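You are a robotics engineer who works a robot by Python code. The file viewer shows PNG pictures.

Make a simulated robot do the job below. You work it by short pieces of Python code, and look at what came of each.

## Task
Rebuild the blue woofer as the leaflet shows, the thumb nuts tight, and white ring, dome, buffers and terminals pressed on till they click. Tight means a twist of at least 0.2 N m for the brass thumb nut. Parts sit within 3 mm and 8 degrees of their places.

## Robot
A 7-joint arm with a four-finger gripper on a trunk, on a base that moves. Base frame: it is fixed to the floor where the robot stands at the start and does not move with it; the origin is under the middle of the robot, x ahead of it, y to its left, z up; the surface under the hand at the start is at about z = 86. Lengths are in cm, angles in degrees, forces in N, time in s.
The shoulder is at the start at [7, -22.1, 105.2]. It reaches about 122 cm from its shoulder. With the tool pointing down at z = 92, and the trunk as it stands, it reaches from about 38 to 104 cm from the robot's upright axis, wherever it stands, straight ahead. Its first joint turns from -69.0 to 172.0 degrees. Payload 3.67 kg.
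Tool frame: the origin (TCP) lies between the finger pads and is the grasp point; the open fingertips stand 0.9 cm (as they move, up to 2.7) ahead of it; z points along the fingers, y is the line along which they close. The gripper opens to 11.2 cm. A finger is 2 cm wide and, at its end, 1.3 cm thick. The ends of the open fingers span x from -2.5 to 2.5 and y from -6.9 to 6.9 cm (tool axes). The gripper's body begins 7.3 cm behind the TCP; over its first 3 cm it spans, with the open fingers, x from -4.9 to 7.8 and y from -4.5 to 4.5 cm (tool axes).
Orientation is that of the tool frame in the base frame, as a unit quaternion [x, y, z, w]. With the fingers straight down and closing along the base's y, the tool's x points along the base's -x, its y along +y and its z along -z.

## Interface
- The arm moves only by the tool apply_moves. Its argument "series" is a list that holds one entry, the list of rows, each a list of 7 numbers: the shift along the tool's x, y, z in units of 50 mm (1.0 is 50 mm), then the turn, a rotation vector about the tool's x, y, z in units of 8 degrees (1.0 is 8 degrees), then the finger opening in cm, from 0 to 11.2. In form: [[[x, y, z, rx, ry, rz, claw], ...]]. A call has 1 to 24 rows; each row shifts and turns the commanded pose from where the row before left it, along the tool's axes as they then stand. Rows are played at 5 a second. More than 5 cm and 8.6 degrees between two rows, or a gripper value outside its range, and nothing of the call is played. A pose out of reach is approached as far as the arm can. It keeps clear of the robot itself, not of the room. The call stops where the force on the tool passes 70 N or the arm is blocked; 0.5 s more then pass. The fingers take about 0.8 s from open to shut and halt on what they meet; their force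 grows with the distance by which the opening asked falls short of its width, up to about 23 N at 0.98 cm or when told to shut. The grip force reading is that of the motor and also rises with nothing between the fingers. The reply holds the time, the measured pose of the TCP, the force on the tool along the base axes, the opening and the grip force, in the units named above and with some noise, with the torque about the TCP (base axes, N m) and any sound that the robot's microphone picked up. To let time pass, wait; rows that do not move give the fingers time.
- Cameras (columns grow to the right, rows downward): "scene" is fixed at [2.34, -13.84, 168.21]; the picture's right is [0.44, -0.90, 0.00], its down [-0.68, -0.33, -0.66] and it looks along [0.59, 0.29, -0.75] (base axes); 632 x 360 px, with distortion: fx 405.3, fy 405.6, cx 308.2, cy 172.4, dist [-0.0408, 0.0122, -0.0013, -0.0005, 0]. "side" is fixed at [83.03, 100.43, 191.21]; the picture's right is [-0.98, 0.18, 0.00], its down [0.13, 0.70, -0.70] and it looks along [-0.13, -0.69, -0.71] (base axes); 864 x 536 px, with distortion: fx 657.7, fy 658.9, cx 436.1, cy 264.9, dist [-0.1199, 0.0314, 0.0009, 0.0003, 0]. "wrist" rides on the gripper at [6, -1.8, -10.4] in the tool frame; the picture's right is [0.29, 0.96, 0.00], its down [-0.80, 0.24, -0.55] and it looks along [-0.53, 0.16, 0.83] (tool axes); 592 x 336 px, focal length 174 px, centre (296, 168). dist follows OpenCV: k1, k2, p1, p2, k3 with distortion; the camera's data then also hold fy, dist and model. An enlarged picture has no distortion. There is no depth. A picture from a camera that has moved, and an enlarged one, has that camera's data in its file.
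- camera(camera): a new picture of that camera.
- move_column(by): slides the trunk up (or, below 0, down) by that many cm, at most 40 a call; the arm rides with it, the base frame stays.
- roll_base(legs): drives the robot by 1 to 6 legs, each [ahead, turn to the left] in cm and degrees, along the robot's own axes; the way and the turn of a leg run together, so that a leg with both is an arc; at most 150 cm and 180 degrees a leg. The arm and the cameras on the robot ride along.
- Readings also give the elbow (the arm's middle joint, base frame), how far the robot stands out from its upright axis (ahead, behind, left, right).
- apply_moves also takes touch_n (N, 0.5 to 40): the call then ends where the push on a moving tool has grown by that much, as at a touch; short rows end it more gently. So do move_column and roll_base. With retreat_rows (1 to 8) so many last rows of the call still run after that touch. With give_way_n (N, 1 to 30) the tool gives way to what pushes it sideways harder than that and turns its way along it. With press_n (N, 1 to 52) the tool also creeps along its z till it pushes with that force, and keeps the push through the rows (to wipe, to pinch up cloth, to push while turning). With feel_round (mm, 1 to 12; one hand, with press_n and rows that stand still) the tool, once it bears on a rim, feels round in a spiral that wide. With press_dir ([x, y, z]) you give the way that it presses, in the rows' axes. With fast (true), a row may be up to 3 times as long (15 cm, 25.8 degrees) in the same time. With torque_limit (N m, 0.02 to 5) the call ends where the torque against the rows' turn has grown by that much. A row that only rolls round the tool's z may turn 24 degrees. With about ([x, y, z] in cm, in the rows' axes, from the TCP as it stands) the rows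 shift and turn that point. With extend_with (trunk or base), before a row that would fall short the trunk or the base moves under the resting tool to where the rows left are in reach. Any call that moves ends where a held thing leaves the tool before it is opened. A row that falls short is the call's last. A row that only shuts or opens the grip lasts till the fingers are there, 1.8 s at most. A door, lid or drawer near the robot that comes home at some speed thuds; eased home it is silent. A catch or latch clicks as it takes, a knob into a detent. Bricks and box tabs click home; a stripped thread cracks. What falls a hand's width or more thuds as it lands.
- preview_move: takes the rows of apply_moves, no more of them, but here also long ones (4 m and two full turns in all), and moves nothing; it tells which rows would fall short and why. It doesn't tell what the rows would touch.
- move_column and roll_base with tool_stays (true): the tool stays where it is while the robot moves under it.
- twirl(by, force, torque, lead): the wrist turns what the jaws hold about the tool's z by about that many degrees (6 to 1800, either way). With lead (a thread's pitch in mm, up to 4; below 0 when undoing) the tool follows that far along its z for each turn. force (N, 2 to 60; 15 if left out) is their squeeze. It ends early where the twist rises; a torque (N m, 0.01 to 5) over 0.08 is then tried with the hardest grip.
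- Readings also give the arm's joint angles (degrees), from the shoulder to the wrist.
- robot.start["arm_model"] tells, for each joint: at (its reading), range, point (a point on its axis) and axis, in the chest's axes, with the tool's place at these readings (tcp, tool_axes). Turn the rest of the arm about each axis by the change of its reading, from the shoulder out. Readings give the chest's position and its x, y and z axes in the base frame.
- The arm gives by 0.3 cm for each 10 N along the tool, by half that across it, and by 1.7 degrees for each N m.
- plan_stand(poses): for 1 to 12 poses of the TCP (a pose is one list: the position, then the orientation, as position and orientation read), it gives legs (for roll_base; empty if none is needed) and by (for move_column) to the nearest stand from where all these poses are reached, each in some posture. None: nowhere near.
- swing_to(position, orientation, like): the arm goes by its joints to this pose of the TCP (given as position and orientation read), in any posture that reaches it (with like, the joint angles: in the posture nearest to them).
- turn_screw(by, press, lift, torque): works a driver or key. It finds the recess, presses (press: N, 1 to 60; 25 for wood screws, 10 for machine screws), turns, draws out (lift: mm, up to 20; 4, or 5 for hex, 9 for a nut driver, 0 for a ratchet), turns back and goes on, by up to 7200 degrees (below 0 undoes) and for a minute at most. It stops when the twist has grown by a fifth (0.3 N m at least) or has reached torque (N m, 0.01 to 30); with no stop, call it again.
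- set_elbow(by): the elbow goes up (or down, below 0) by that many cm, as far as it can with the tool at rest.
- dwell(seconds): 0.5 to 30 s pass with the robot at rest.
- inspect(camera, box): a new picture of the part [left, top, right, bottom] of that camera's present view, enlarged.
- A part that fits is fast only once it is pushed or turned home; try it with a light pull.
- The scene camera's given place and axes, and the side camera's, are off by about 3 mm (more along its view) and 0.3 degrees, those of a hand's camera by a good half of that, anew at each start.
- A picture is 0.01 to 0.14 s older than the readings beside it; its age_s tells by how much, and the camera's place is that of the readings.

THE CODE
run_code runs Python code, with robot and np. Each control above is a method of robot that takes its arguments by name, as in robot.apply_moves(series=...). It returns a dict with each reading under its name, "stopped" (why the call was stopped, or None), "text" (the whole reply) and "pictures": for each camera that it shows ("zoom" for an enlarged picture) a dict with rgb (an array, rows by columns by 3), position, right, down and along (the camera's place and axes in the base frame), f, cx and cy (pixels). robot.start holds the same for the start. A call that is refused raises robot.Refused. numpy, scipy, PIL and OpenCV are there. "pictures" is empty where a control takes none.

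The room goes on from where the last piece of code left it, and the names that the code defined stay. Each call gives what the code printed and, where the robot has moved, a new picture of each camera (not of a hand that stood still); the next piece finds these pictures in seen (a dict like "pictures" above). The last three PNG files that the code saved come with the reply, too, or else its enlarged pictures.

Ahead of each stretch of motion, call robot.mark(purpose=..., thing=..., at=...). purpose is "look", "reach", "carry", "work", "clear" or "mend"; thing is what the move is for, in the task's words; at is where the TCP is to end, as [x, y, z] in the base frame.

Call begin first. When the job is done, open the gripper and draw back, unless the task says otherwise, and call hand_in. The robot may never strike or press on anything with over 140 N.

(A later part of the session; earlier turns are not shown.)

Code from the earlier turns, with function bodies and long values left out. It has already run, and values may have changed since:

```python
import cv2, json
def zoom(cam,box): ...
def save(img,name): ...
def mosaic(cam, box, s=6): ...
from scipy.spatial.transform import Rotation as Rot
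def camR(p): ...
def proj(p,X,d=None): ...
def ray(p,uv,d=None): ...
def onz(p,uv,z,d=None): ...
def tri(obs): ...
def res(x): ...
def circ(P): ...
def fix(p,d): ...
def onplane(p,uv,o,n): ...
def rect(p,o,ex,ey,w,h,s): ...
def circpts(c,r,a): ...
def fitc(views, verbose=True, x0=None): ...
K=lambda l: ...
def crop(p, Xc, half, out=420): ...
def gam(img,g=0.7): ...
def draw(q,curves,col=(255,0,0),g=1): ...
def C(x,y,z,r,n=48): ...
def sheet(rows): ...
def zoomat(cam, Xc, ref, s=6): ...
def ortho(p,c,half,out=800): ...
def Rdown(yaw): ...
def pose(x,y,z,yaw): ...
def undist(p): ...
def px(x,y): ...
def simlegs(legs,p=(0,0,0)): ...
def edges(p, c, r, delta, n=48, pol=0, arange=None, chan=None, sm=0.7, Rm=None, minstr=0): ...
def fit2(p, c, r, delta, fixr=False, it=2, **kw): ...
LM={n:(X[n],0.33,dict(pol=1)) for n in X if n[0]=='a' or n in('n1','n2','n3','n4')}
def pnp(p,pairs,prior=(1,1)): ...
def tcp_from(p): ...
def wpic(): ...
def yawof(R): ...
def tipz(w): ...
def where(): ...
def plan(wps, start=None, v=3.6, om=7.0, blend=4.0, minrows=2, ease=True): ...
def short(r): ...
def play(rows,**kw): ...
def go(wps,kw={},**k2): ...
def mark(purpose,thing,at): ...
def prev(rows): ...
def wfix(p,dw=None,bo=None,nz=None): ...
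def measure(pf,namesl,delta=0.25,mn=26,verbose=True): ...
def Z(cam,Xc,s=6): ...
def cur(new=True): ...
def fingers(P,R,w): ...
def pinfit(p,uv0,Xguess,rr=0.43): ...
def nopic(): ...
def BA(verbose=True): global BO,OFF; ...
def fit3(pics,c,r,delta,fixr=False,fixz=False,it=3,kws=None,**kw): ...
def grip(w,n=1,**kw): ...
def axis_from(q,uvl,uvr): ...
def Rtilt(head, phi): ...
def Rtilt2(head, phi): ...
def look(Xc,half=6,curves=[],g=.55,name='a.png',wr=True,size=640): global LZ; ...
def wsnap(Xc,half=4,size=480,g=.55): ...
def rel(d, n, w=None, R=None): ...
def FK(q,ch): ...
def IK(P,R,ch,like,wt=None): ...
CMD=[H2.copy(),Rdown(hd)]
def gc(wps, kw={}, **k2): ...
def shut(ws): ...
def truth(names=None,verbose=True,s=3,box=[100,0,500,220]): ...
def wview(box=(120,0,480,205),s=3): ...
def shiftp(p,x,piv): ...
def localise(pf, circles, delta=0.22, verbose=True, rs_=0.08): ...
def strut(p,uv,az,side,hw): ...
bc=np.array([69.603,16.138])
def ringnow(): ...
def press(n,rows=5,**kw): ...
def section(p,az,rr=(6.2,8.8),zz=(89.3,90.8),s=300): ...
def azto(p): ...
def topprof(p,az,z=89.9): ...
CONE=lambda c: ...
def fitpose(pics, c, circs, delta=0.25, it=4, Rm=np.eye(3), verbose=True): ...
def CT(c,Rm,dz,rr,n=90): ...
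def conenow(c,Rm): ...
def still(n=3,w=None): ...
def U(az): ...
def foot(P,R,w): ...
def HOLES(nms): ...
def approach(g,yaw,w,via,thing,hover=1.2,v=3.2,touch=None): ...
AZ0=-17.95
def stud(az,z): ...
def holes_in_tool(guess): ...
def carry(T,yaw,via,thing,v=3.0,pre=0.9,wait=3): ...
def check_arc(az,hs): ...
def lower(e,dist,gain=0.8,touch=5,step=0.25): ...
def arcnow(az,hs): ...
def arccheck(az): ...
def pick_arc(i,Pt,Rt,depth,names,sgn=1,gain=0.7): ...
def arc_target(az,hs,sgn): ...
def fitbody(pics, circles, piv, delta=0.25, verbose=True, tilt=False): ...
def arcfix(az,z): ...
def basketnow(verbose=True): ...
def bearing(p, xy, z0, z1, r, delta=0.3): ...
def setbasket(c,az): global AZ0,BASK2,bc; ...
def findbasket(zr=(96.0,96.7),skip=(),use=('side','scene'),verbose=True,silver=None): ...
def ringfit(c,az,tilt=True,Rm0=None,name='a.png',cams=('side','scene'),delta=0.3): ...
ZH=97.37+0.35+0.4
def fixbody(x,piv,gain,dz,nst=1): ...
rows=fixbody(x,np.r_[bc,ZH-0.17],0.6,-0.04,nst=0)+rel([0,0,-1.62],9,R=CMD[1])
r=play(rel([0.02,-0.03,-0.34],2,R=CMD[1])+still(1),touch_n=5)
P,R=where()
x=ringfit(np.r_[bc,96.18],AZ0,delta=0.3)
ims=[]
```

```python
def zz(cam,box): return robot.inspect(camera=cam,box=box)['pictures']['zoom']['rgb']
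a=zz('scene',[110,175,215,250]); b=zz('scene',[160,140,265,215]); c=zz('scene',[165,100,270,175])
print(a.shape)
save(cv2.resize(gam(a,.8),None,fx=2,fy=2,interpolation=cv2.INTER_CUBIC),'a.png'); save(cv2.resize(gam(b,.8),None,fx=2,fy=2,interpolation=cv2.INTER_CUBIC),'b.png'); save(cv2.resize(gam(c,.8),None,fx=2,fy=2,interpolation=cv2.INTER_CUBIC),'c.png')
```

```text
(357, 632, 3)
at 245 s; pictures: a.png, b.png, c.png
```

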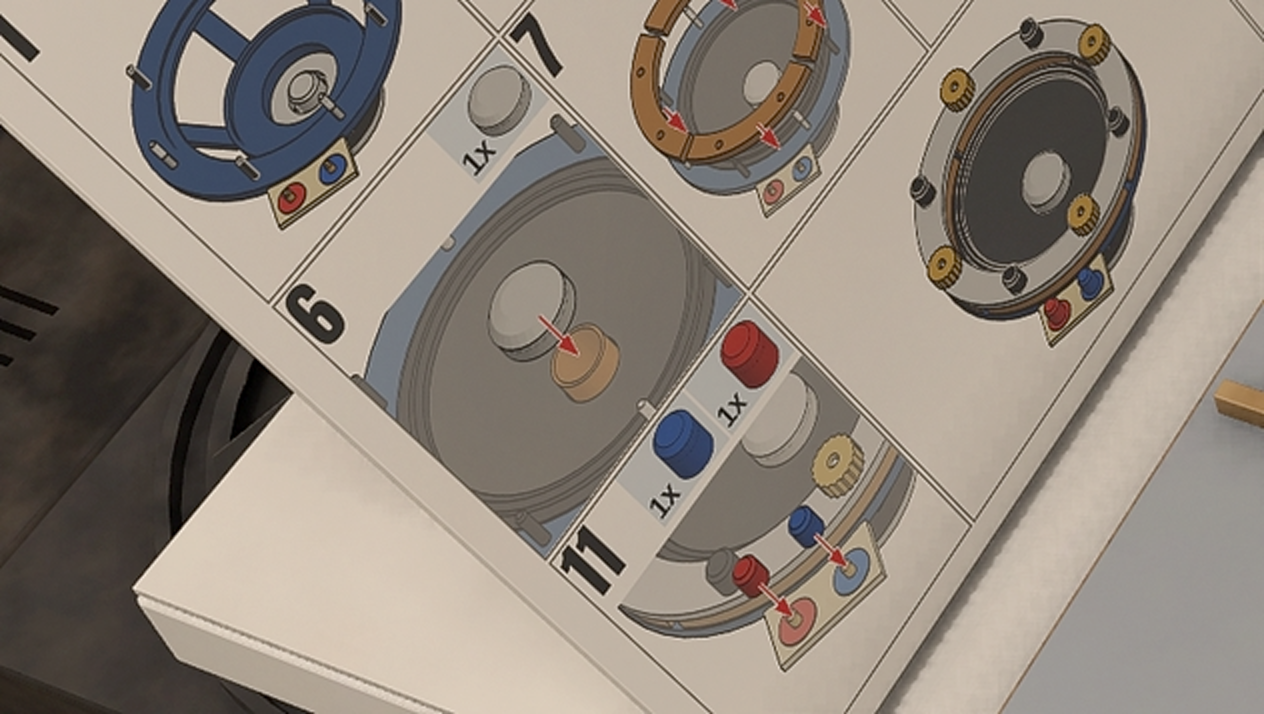

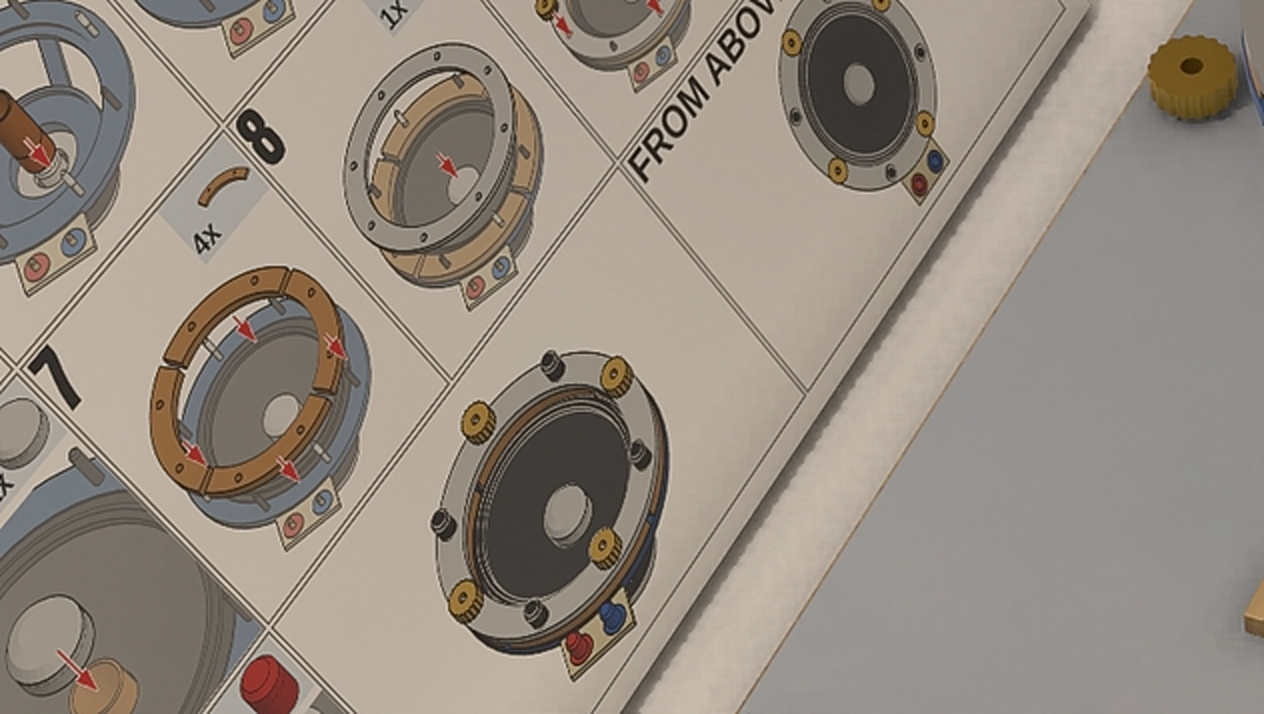

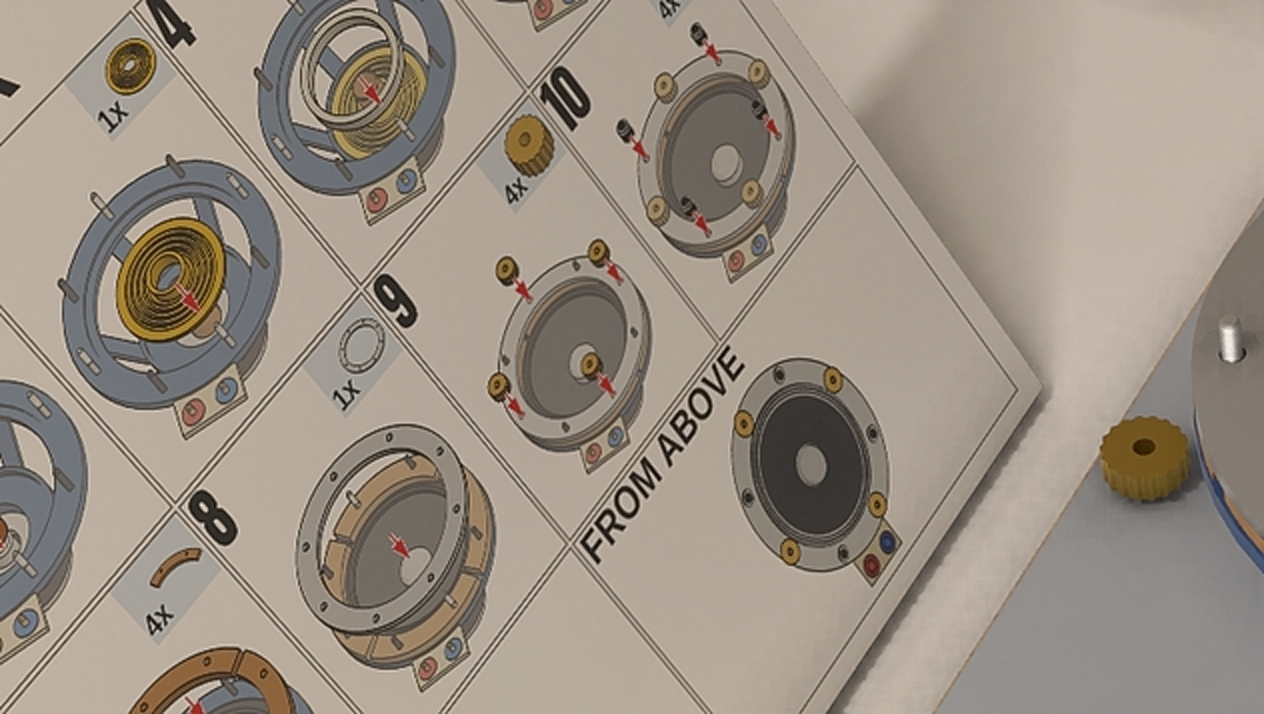

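```python
ZR=96.272
def leanR(yaw,az,deg):  # fingertips point toward azimuth az by deg
    return Rot.from_rotvec(np.radians(deg)*np.cross([0,0,-1.],U(az)))*Rdown(yaw)
N=np.array([56.854,15.807,88.5]); azb=np.degrees(np.arctan2(*(bc-N[:2])[::-1])); print(azb)
RG=leanR(azb+180,azb,2.5); print(RG.apply([0,0,1]),RG.apply([1,0,0]))
g=N-[0,0,0.5]-(2.67-0.3)*RG.apply([0,0,1]); print(g)
pre=g-0.8*U(azb)+[0,0,1.15]
mark('reach','brass thumb nut',g)
gc([(np.r_[pre[:2]+[3,-0.8],102.0],azb+180+5,3.7),(pre+[-0.4,0,7.0],RG,3.7),(pre,RG,3.7)],v=3.0,blend=3)
play(still(2))
wpic(); P,R=where()
look(N+[1,0,3],8,fingers(P,R,3.7),size=640)
s=stud(AZ0+225,96.8); p=Z('wrist',s,4); save(gam(crop(p,s,1.2,700)['rgb'],.8),'b.png')
```

```text
1.8339214745953873
[ 0.044  0.001 -0.999] [0.999 0.032 0.044]
[56.751 15.804 90.368]
t: 248.0 | position: [55.98, 15.82, 91.42] | wrist_force: [-0.9, -0.7, 0.0] | torque: [0.0, 0.01, 0.01] | grip_width: 3.56 | grasp_force: 0.1 | joint angles: [138.8, 8.5, 21.6, 106.0, -35.2, -42.5, -57.2] | joints allow a turn about the tool's z of: [120.0, -140.0]
t: 248.5 | position: [55.98, 15.85, 91.39] | wrist_force: [-0.1, 0.4, -0.2] | mean force: [0.06, 0.1, -0.18] | torque: [0.0, -0.01, -0.05] | grip_width: 3.56 | grasp_force: 0.0 | joint angles: [138.7, 8.5, 21.6, 105.9, -35.2, -42.5, -57.2] | joints allow a turn about the tool's z of: [120.0, -140.0]
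TCP(map) [55.821 15.685 91.188] yaw -178.08 lean [2.65 0.1 ]
at 249 s; pictures: scene, wrist, side, a.png, b.png
```

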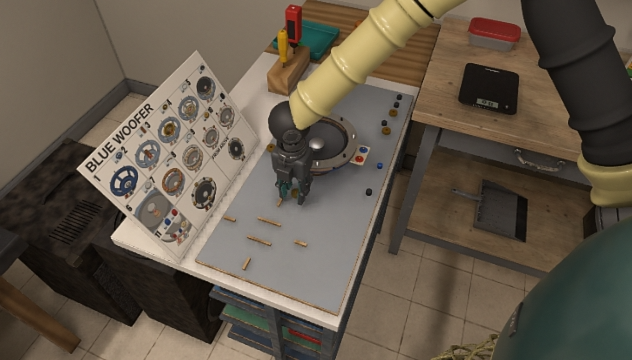

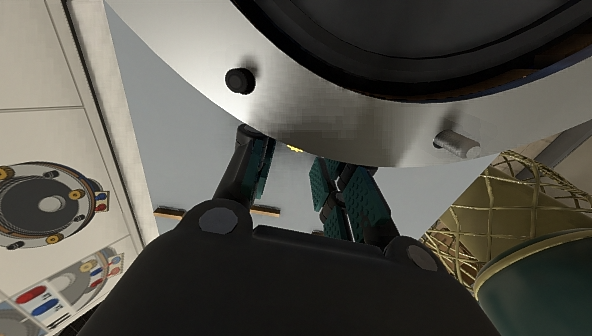

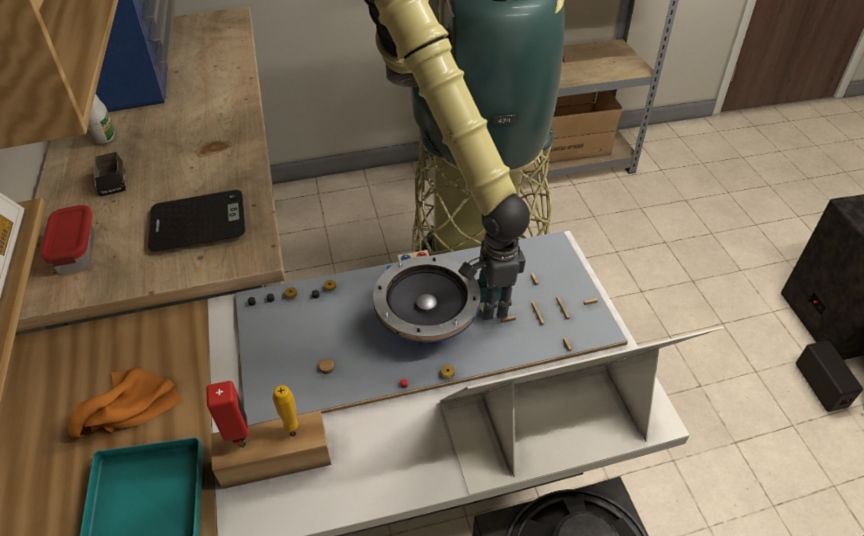

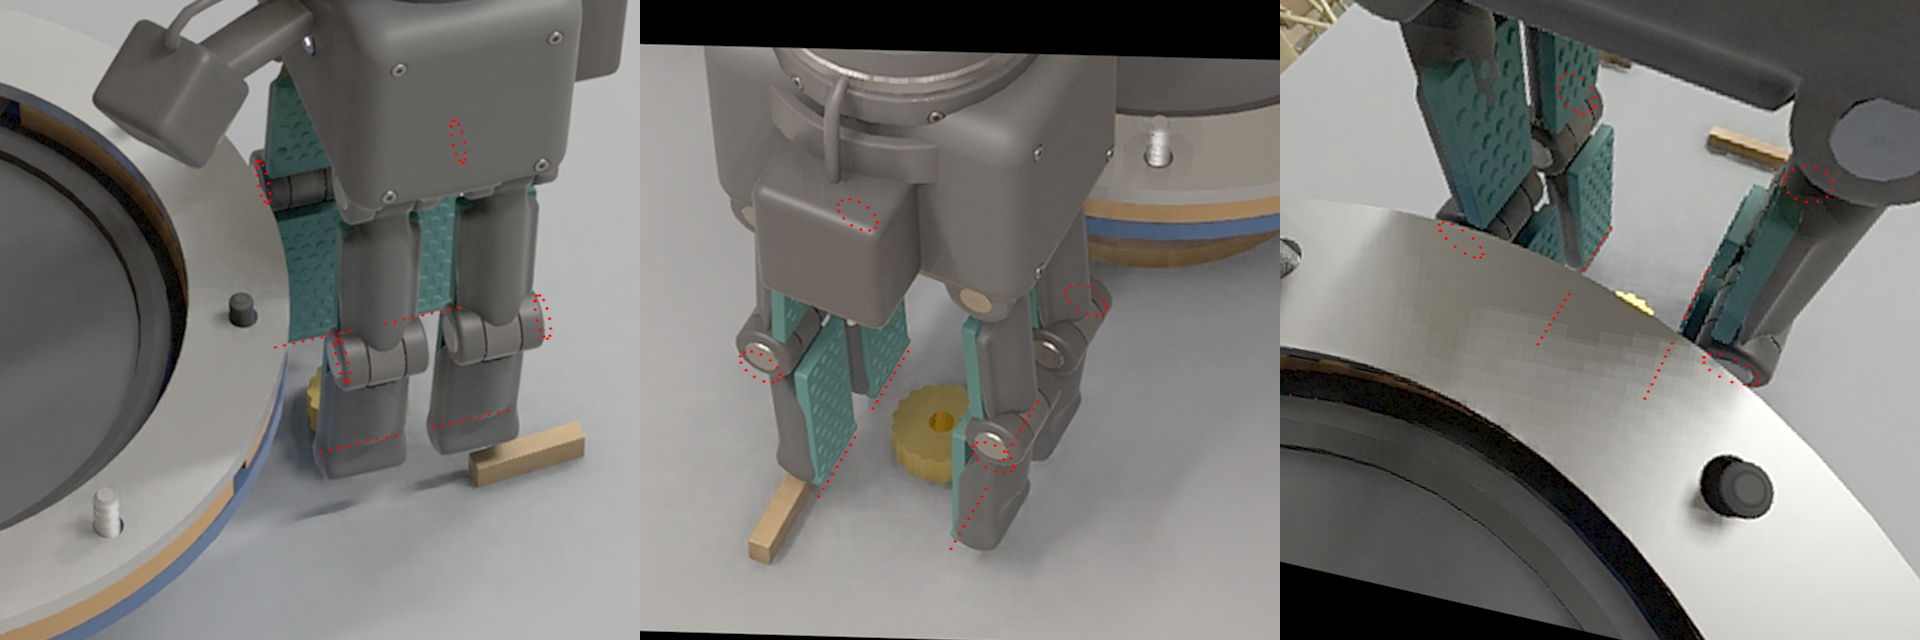

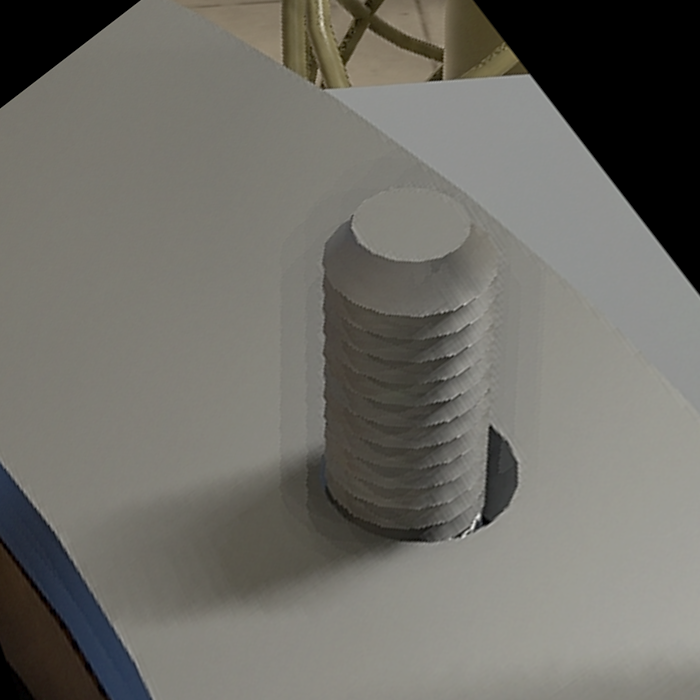

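```python
RC=np.r_[69.59-0.053+0.0,16.209-0.051,ZR]
def BASK3(skip=()):
    L=[(RC,7.95,{}),(RC,10.38,{})]
    for i in range(8):
        if i not in skip: L.append((stud(AZ0+45*i,97.37 if i%2 else 96.9),0.2,{}))
    return L
pf=wview((100,0,592,240),3); pq,Pt,Rt=localise(pf,BASK3(),delta=0.3)
print(CMD[0], np.degrees(CMD[1].apply([0,0,1])[:2]))
cv=[C(*RC,7.95,150),C(*RC,10.38,200)]+[C(*stud(AZ0+45*i,97.37 if i%2 else 96.9),0.2,10) for i in range(8)]+[C(*N,1.3,30)]
save(draw(pq,cv,g=.7),'b.png')
look(N+[1,0,3],6,fingers(Pt,Rt,3.56),size=800,wr=False)
```

```text
true TCP [56.044 15.786 91.446] yaw -178.09 lean [2.56 0.12] corr [0.223 0.101 0.258] [ 0.018  0.084 -0.014] inliers 79 / 106
[55.951 15.778 91.518] [2.498 0.08 ]
at 249 s; pictures: b.png, a.png
```

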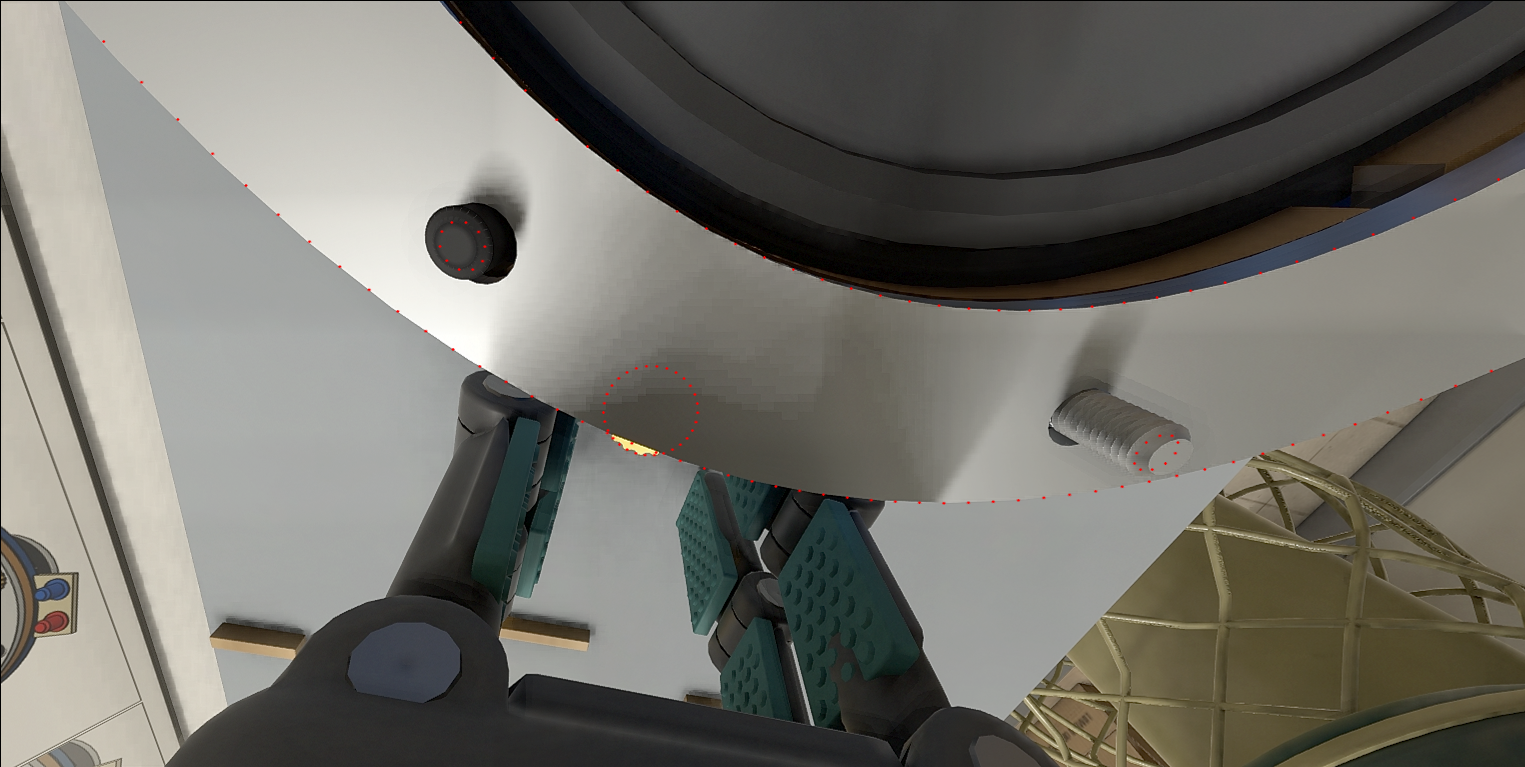

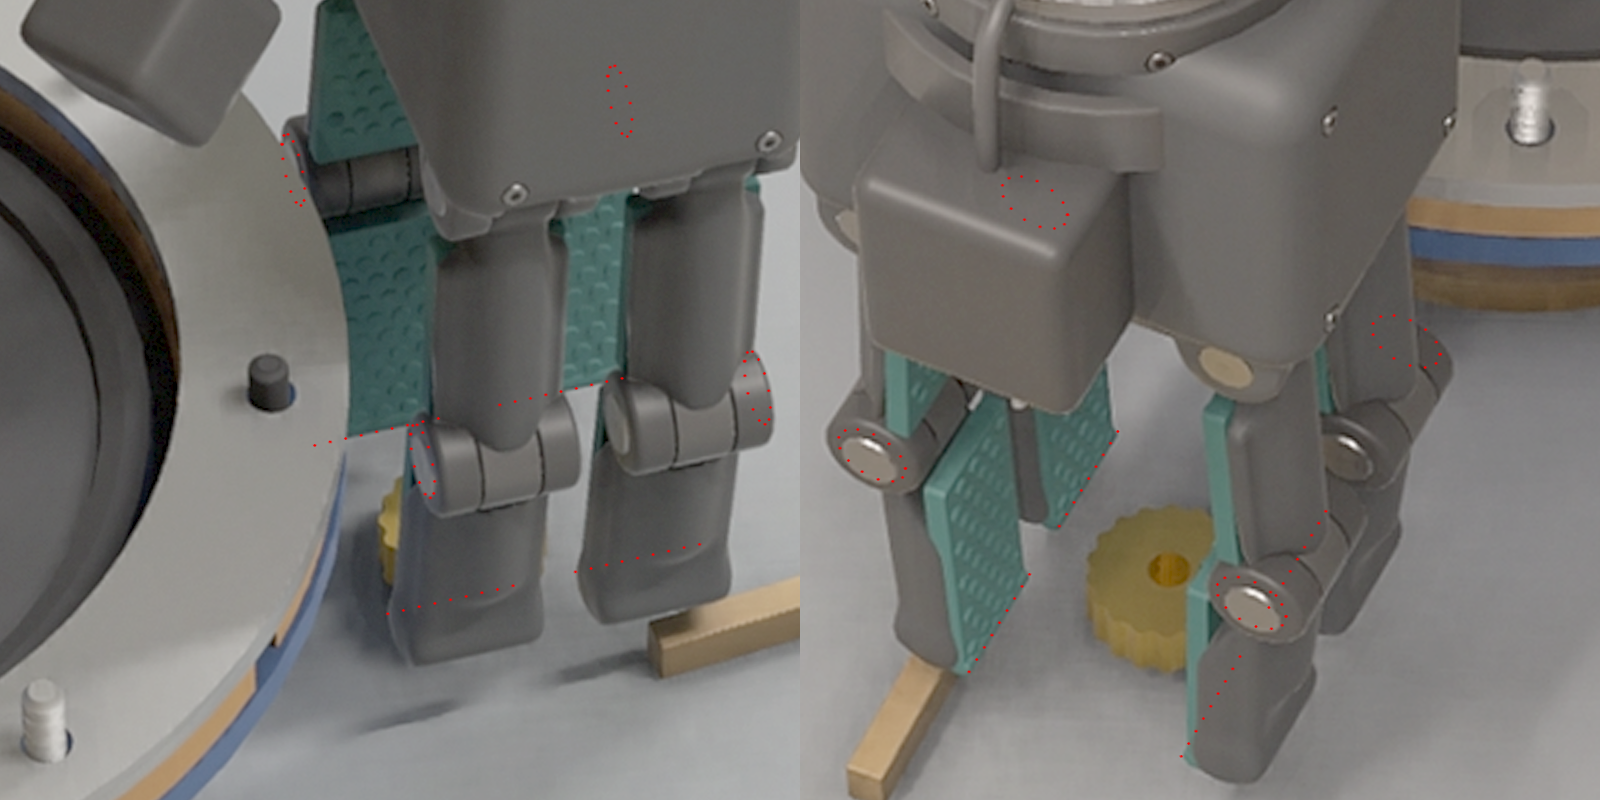

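```python
CMD[0]=CMD[0]+0.55*(Pt-CMD[0])
r=gc([(g,None,3.6)],v=0.25,minrows=2,ease=False,kw=dict(touch_n=4))
assert not r['stopped']
wpic(); pf=wview((100,0,592,240),3); pq,Pt,Rt=localise(pf,BASK3()[:2],delta=0.3)
print('nut in tool',Rt.inv().apply(N-[0,0,.5]-Pt))
look(N+[0,0,0.5],4,fingers(Pt,Rt,3.56),size=800,wr=False)
```

```text
t: 250.2 | position: [56.55, 15.93, 90.85] | wrist_force: [0.6, 0.6, 1.3] | torque: [0.0, 0.0, 0.0] | grip_width: 3.56 | grasp_force: 0.1 | joint angles: [138.5, 8.8, 21.2, 106.0, -35.5, -42.0, -57.4] | joints allow a turn about the tool's z of: [120.0, -140.0] | stopped in row 6: the force on the tool changed by as much as was asked; the commanded pose now lies on the row's line, as far along as the tool got
Traceback (most recent call last):
  File "code108", line 3, in <module>
    assert not r['stopped']
           ^^^^^^^^^^^^^^^^
AssertionError
at 250 s; pictures: scene, wrist, side
```

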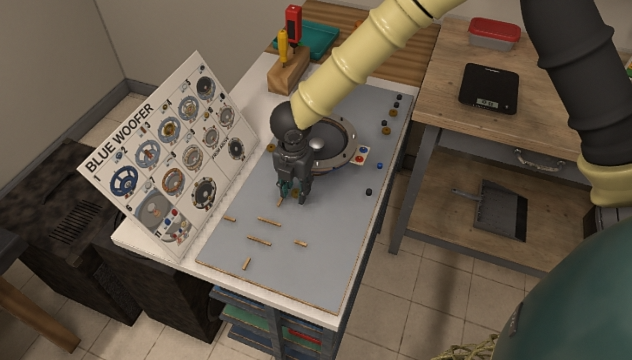

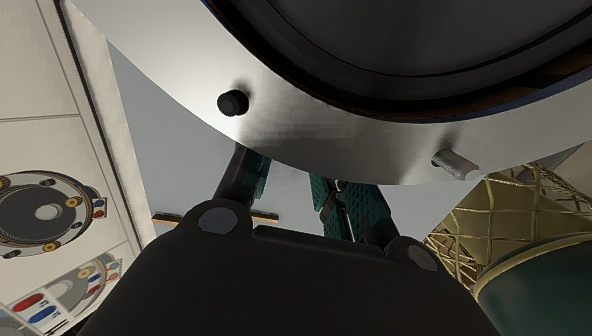

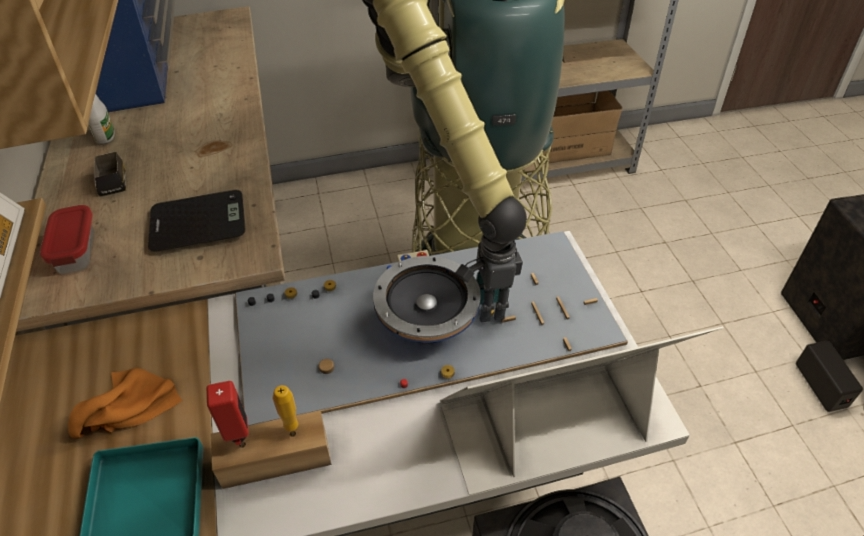

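```python
wpic(); pf=wview((100,0,592,240),3); pq,Pt,Rt=localise(pf,BASK3()[:2],delta=0.3)
print('nut in tool',Rt.inv().apply(N-[0,0,.5]-Pt))
look(N+[-1,0.5,0.5],4.5,fingers(Pt,Rt,3.56),size=800,wr=False)
save(np.hstack([gam(crop(Z(cn,N+[3,0,7]),N+[3,0,7],6,800)['rgb'],.6) for cn in('side','scene')]),'b.png')
r=robot.dwell(seconds=0.5); print(r['text'])
```

```text
true TCP [56.592 15.793 90.97 ] yaw -178.09 lean [2.6  0.18] corr [ 0.211 -0.033  0.159] [ 0.027  0.093 -0.003] inliers 71 / 72
nut in tool [ 0.127 -0.001  2.979]
t: 250.7
position: [56.54, 15.92, 90.85]
orientation: [1.0, 0.016, 0.024, -0.001]
wrist_force: [1.2, 0.2, 0.5]
mean force: [0.63, 0.23, 1.13]
torque: [0.06, 0.03, -0.01]
grip_width: 3.56
grasp_force: 0.2
joint angles: [138.5, 8.7, 21.2, 106.0, -35.5, -42.0, -57.3]
elbow: [71.58, -13.83, 147.53]
trunk travel left (down, up): [-55.8, 28.2]
robot x, y, heading: [39.22, -55.33, 85.7]
stands out: [79.1, 28.0, 30.0, 36.5]
chest position: [39.56, -55.21, 110.97]
chest axes: [[0.0774, 0.997, -0.0002], [-0.997, 0.0774, 0.0003], [0.0003, 0.0001, 1.0]]
at 251 s; pictures: scene, wrist, side, a.png, b.png
```

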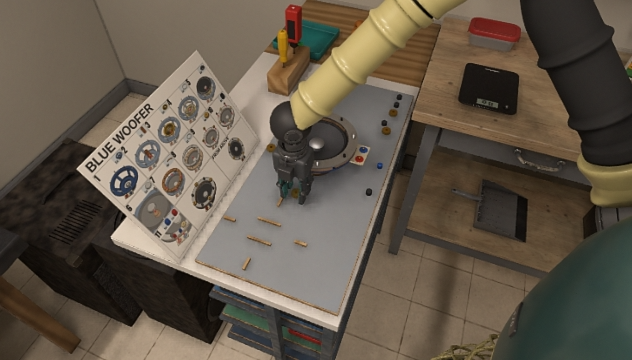

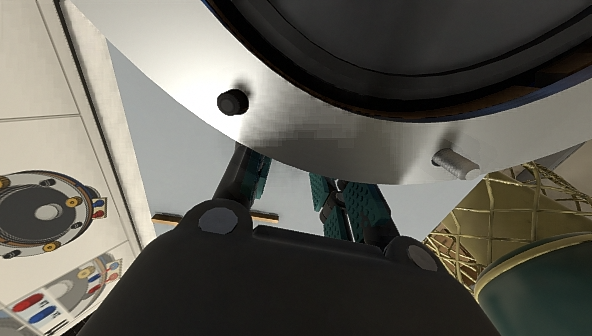

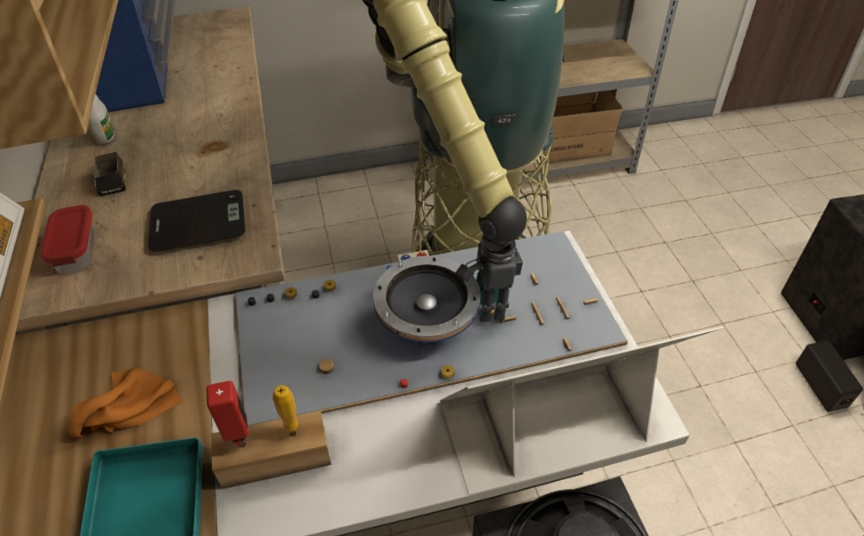

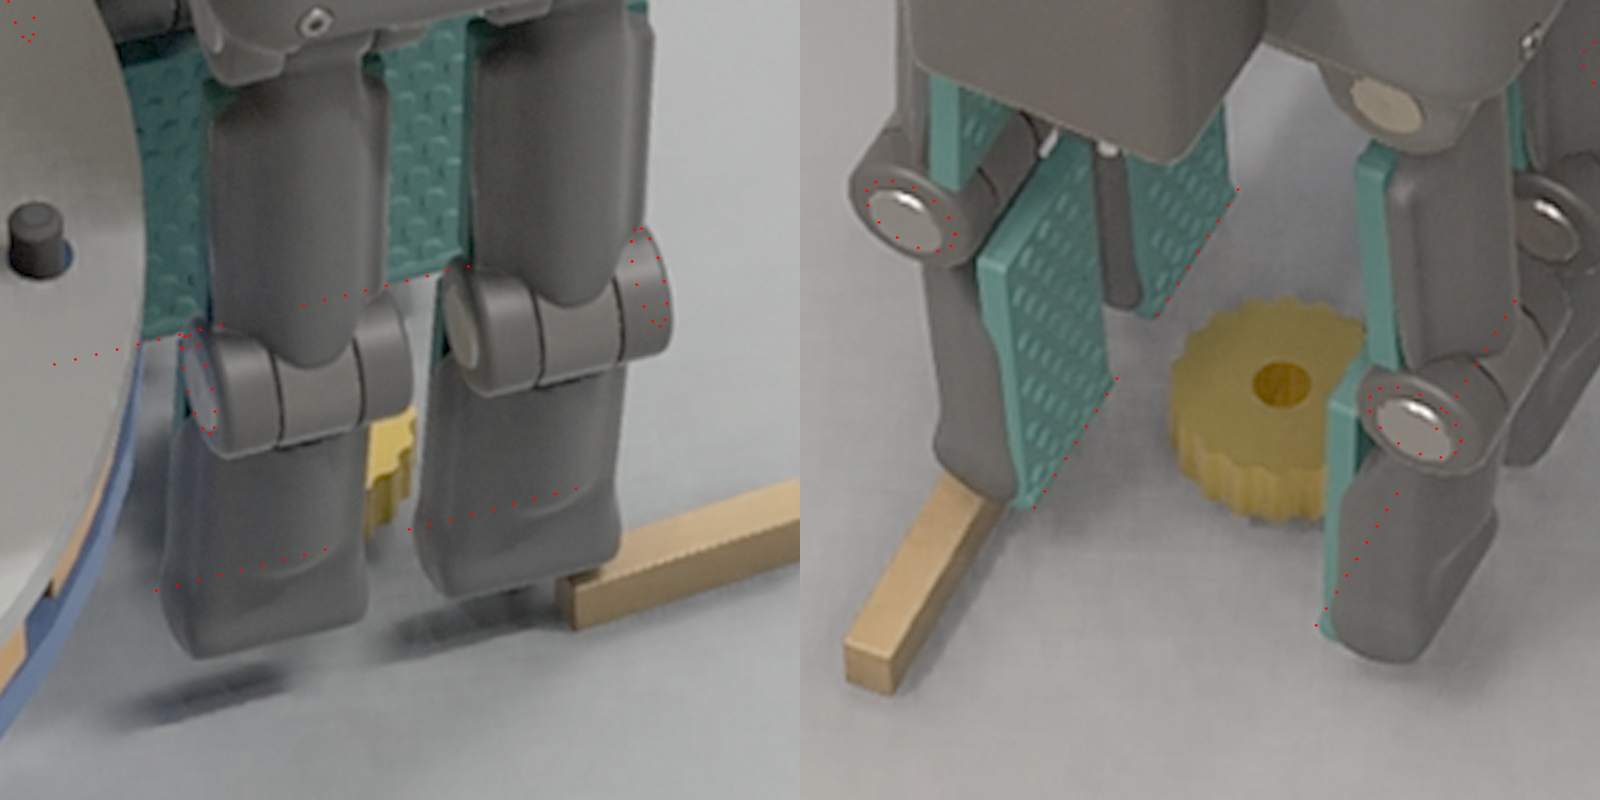

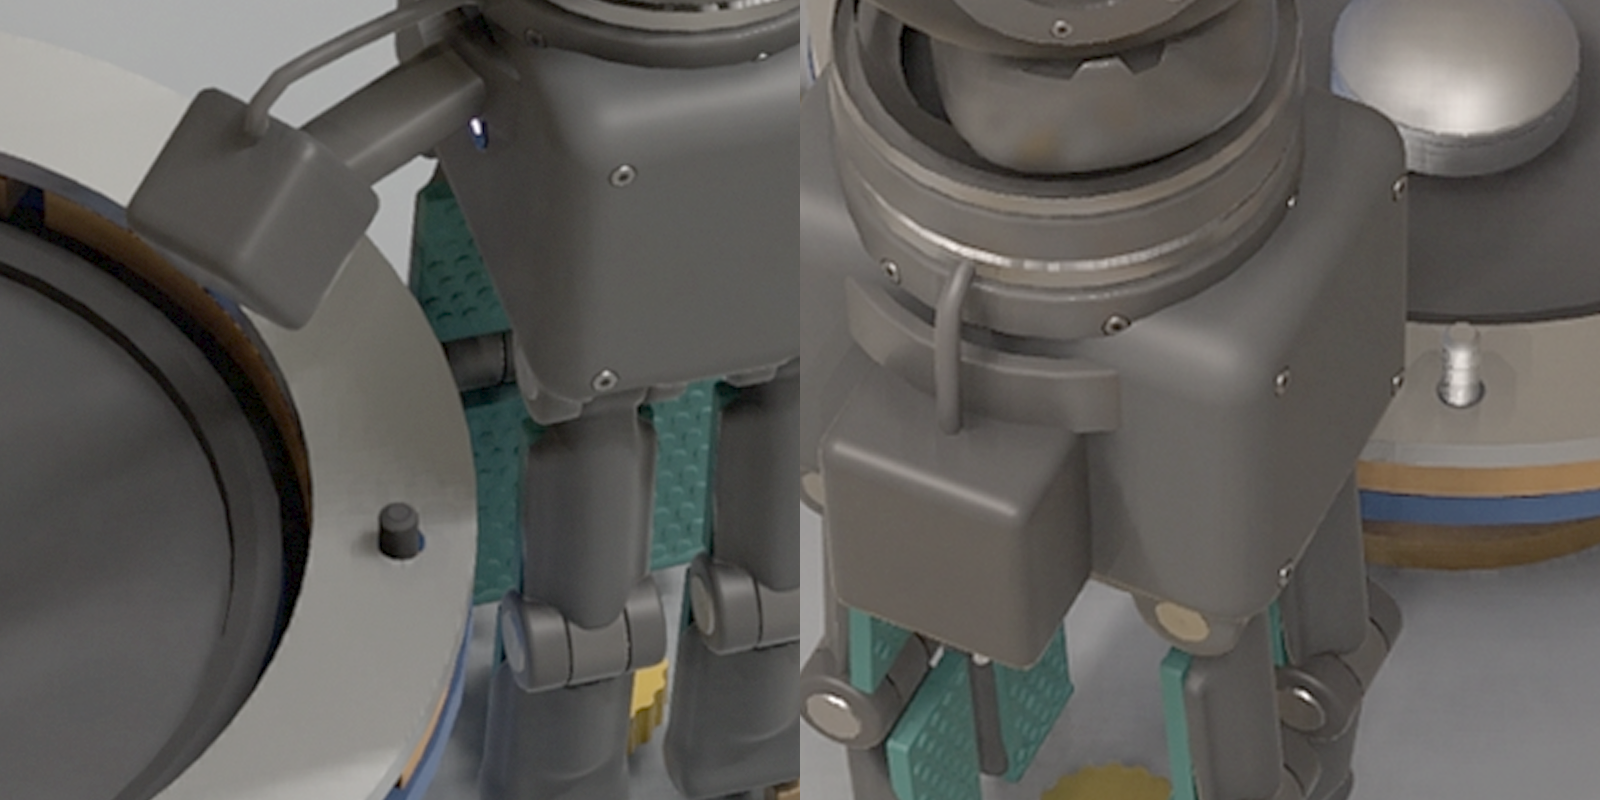

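```python
r=play(rel([0.12,0,0.0],1,R=CMD[1]))
r=shut([3.05,2.7,2.35,2.0,1.4])
wpic(); pf=wview((100,0,592,240),3); pq,Pt,Rt=localise(pf,BASK3()[:2],delta=0.3)
ps=[Z('scene',N)]
o=fit2(ps[0],N,0.326,0.25,pol=1,n=40); print(o); 
print('nut in tool',Rt.inv().apply(o[0]-Pt))
look(N+[0,0,0.5],3.5,fingers(Pt,Rt,r['grip_width'])+[C(*o[0],1.3,30)],size=800,wr=False)
```

```text
t: 251.1 | position: [56.59, 15.96, 90.77] | wrist_force: [-0.8, -0.3, 0.5] | torque: [-0.02, 0.05, 0.05] | grip_width: 3.56 | grasp_force: 0.1 | joint angles: [138.4, 8.9, 21.2, 106.0, -35.5, -42.1, -57.5] | joints allow a turn about the tool's z of: [120.0, -140.0]
t: 252.7 | position: [56.61, 16.01, 90.77] | wrist_force: [-0.2, -0.7, 0.4] | mean force: [-0.1, -0.18, 0.53] | torque: [-0.02, 0.06, 0.0] | grip_width: 2.08 | grasp_force: 13.6 | joint angles: [138.3, 9.0, 21.2, 106.0, -35.5, -42.0, -57.6] | joints allow a turn about the tool's z of: [120.0, -140.0]
true TCP [56.69  15.863 90.908] yaw -178.14 lean [2.31 0.07] corr [ 0.144 -0.055  0.066] [ 0.047  0.1   -0.004] inliers 70 / 72
(array([56.642, 15.653, 88.5  ]), np.float64(0.3941937172696952), 0.019999644211296796, 11)
nut in tool [-0.152  0.208  2.404]
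at 253 s; pictures: scene, wrist, side, a.png
```

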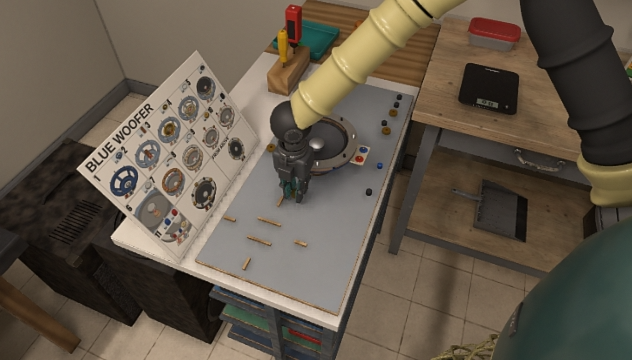

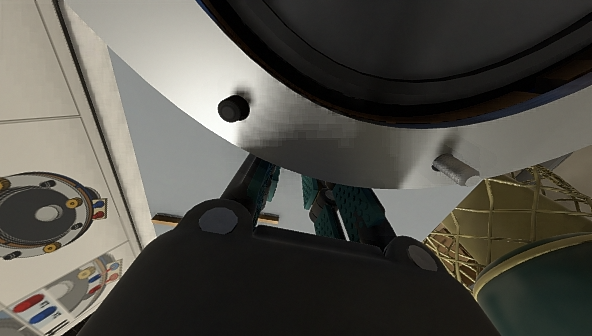

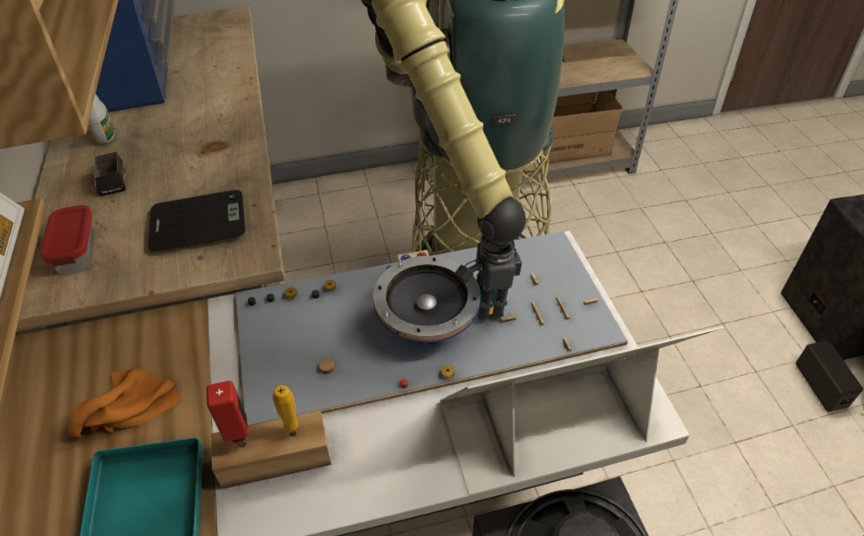

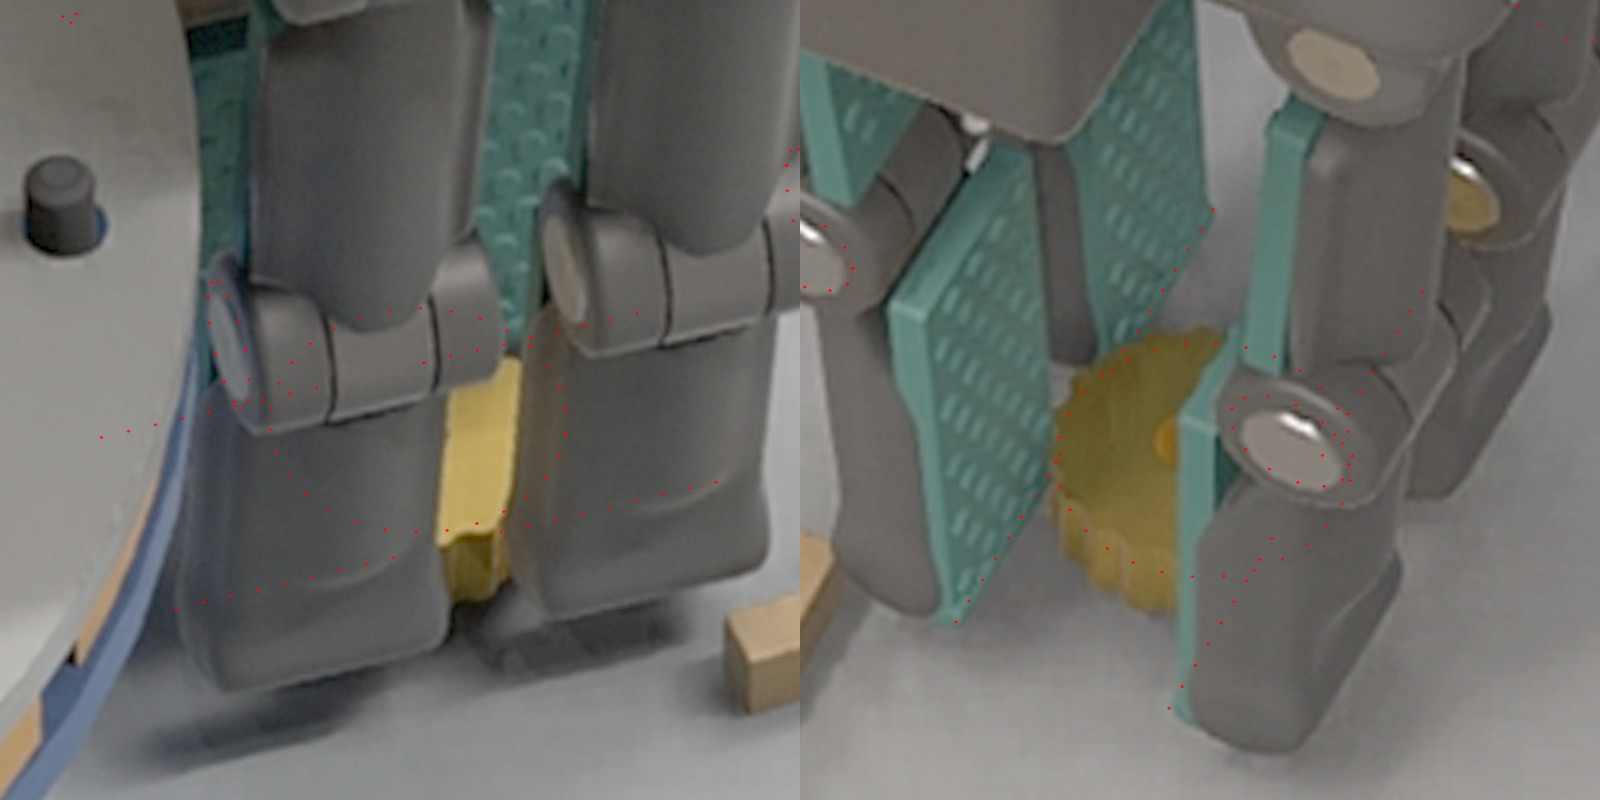

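```python
r=shut([1.0])
CMD[0]=np.array([56.66,15.86,90.85]); P0=CMD[0].copy()
SA=AZ0+225; T=stud(SA,99.25+2.33)
r=carry(T,270,[(P0+[-0.35,-0.05,0.7],None,None),(P0+[-1.0,-0.2,4.0],None,None),(np.r_[P0[:2]+[-1.3,-0.6],101.0],200,None),(np.r_[T[:2]+[-0.6,0.4],103.6],262,None)],'brass thumb nut',v=2.6,pre=0.8)
P,R=where()
def nut_in_tool(z=2.3):
    P,R=cur(); c=P+R.apply([0,0,z]); p=Z('wrist',c,4); Rm=R.as_matrix()@np.diag([1,-1,-1.])
    o=fit3([p],c,0.326,0.25,n=48,pol=1,fixr=True); print('hole in tool',R.inv().apply(o[0][:3]-P),o[1:])
    save(draw(crop(p,c,2.6,800),[C(*o[0][:3],.326,12),C(*o[0][:3],1.3,36)],g=.7),'b.png'); return R.inv().apply(o[0][:3]-P)
h=nut_in_tool()
look(stud(SA,98.5),4,[C(*stud(SA,99.25),1.3,30),C(*stud(SA,99.25),.326,12)],size=800,wr=False)
```

```text
t: 253.3 | position: [56.56, 15.99, 90.77] | wrist_force: [0.8, 0.1, 0.4] | mean force: [0.29, -0.21, 0.49] | torque: [0.04, 0.01, 0.02] | grip_width: 2.08 | grasp_force: 21.8 | joint angles: [138.4, 9.0, 21.2, 106.0, -35.5, -42.0, -57.6] | joints allow a turn about the tool's z of: [120.0, -140.0]
t: 257.2 | position: [61.24, 12.13, 102.3] | wrist_force: [0.3, 0.6, -0.4] | torque: [-0.04, -0.01, -0.01] | grip_width: 2.08 | grasp_force: 22.2 | joint angles: [140.5, 31.9, 38.5, 110.0, -53.4, -63.0, -134.8] | joints allow a turn about the tool's z of: [240.0, -40.0]
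t: 258.6 | position: [61.16, 12.26, 101.43] | wrist_force: [-0.3, -0.6, -0.1] | mean force: [-0.36, -0.08, -0.29] | torque: [0.04, 0.0, -0.02] | grip_width: 2.08 | grasp_force: 22.2 | joint angles: [140.1, 31.8, 38.2, 110.1, -53.7, -62.4, -134.6] | joints allow a turn about the tool's z of: [240.0, -40.0]
TCP(map) [ 61.151  12.182 101.532] yaw -90.27 lean [0.   0.02]
hole in tool [ 0.039 -0.017  2.238] (0.003, 41)
at 259 s; pictures: scene, wrist, side, b.png, a.png
```

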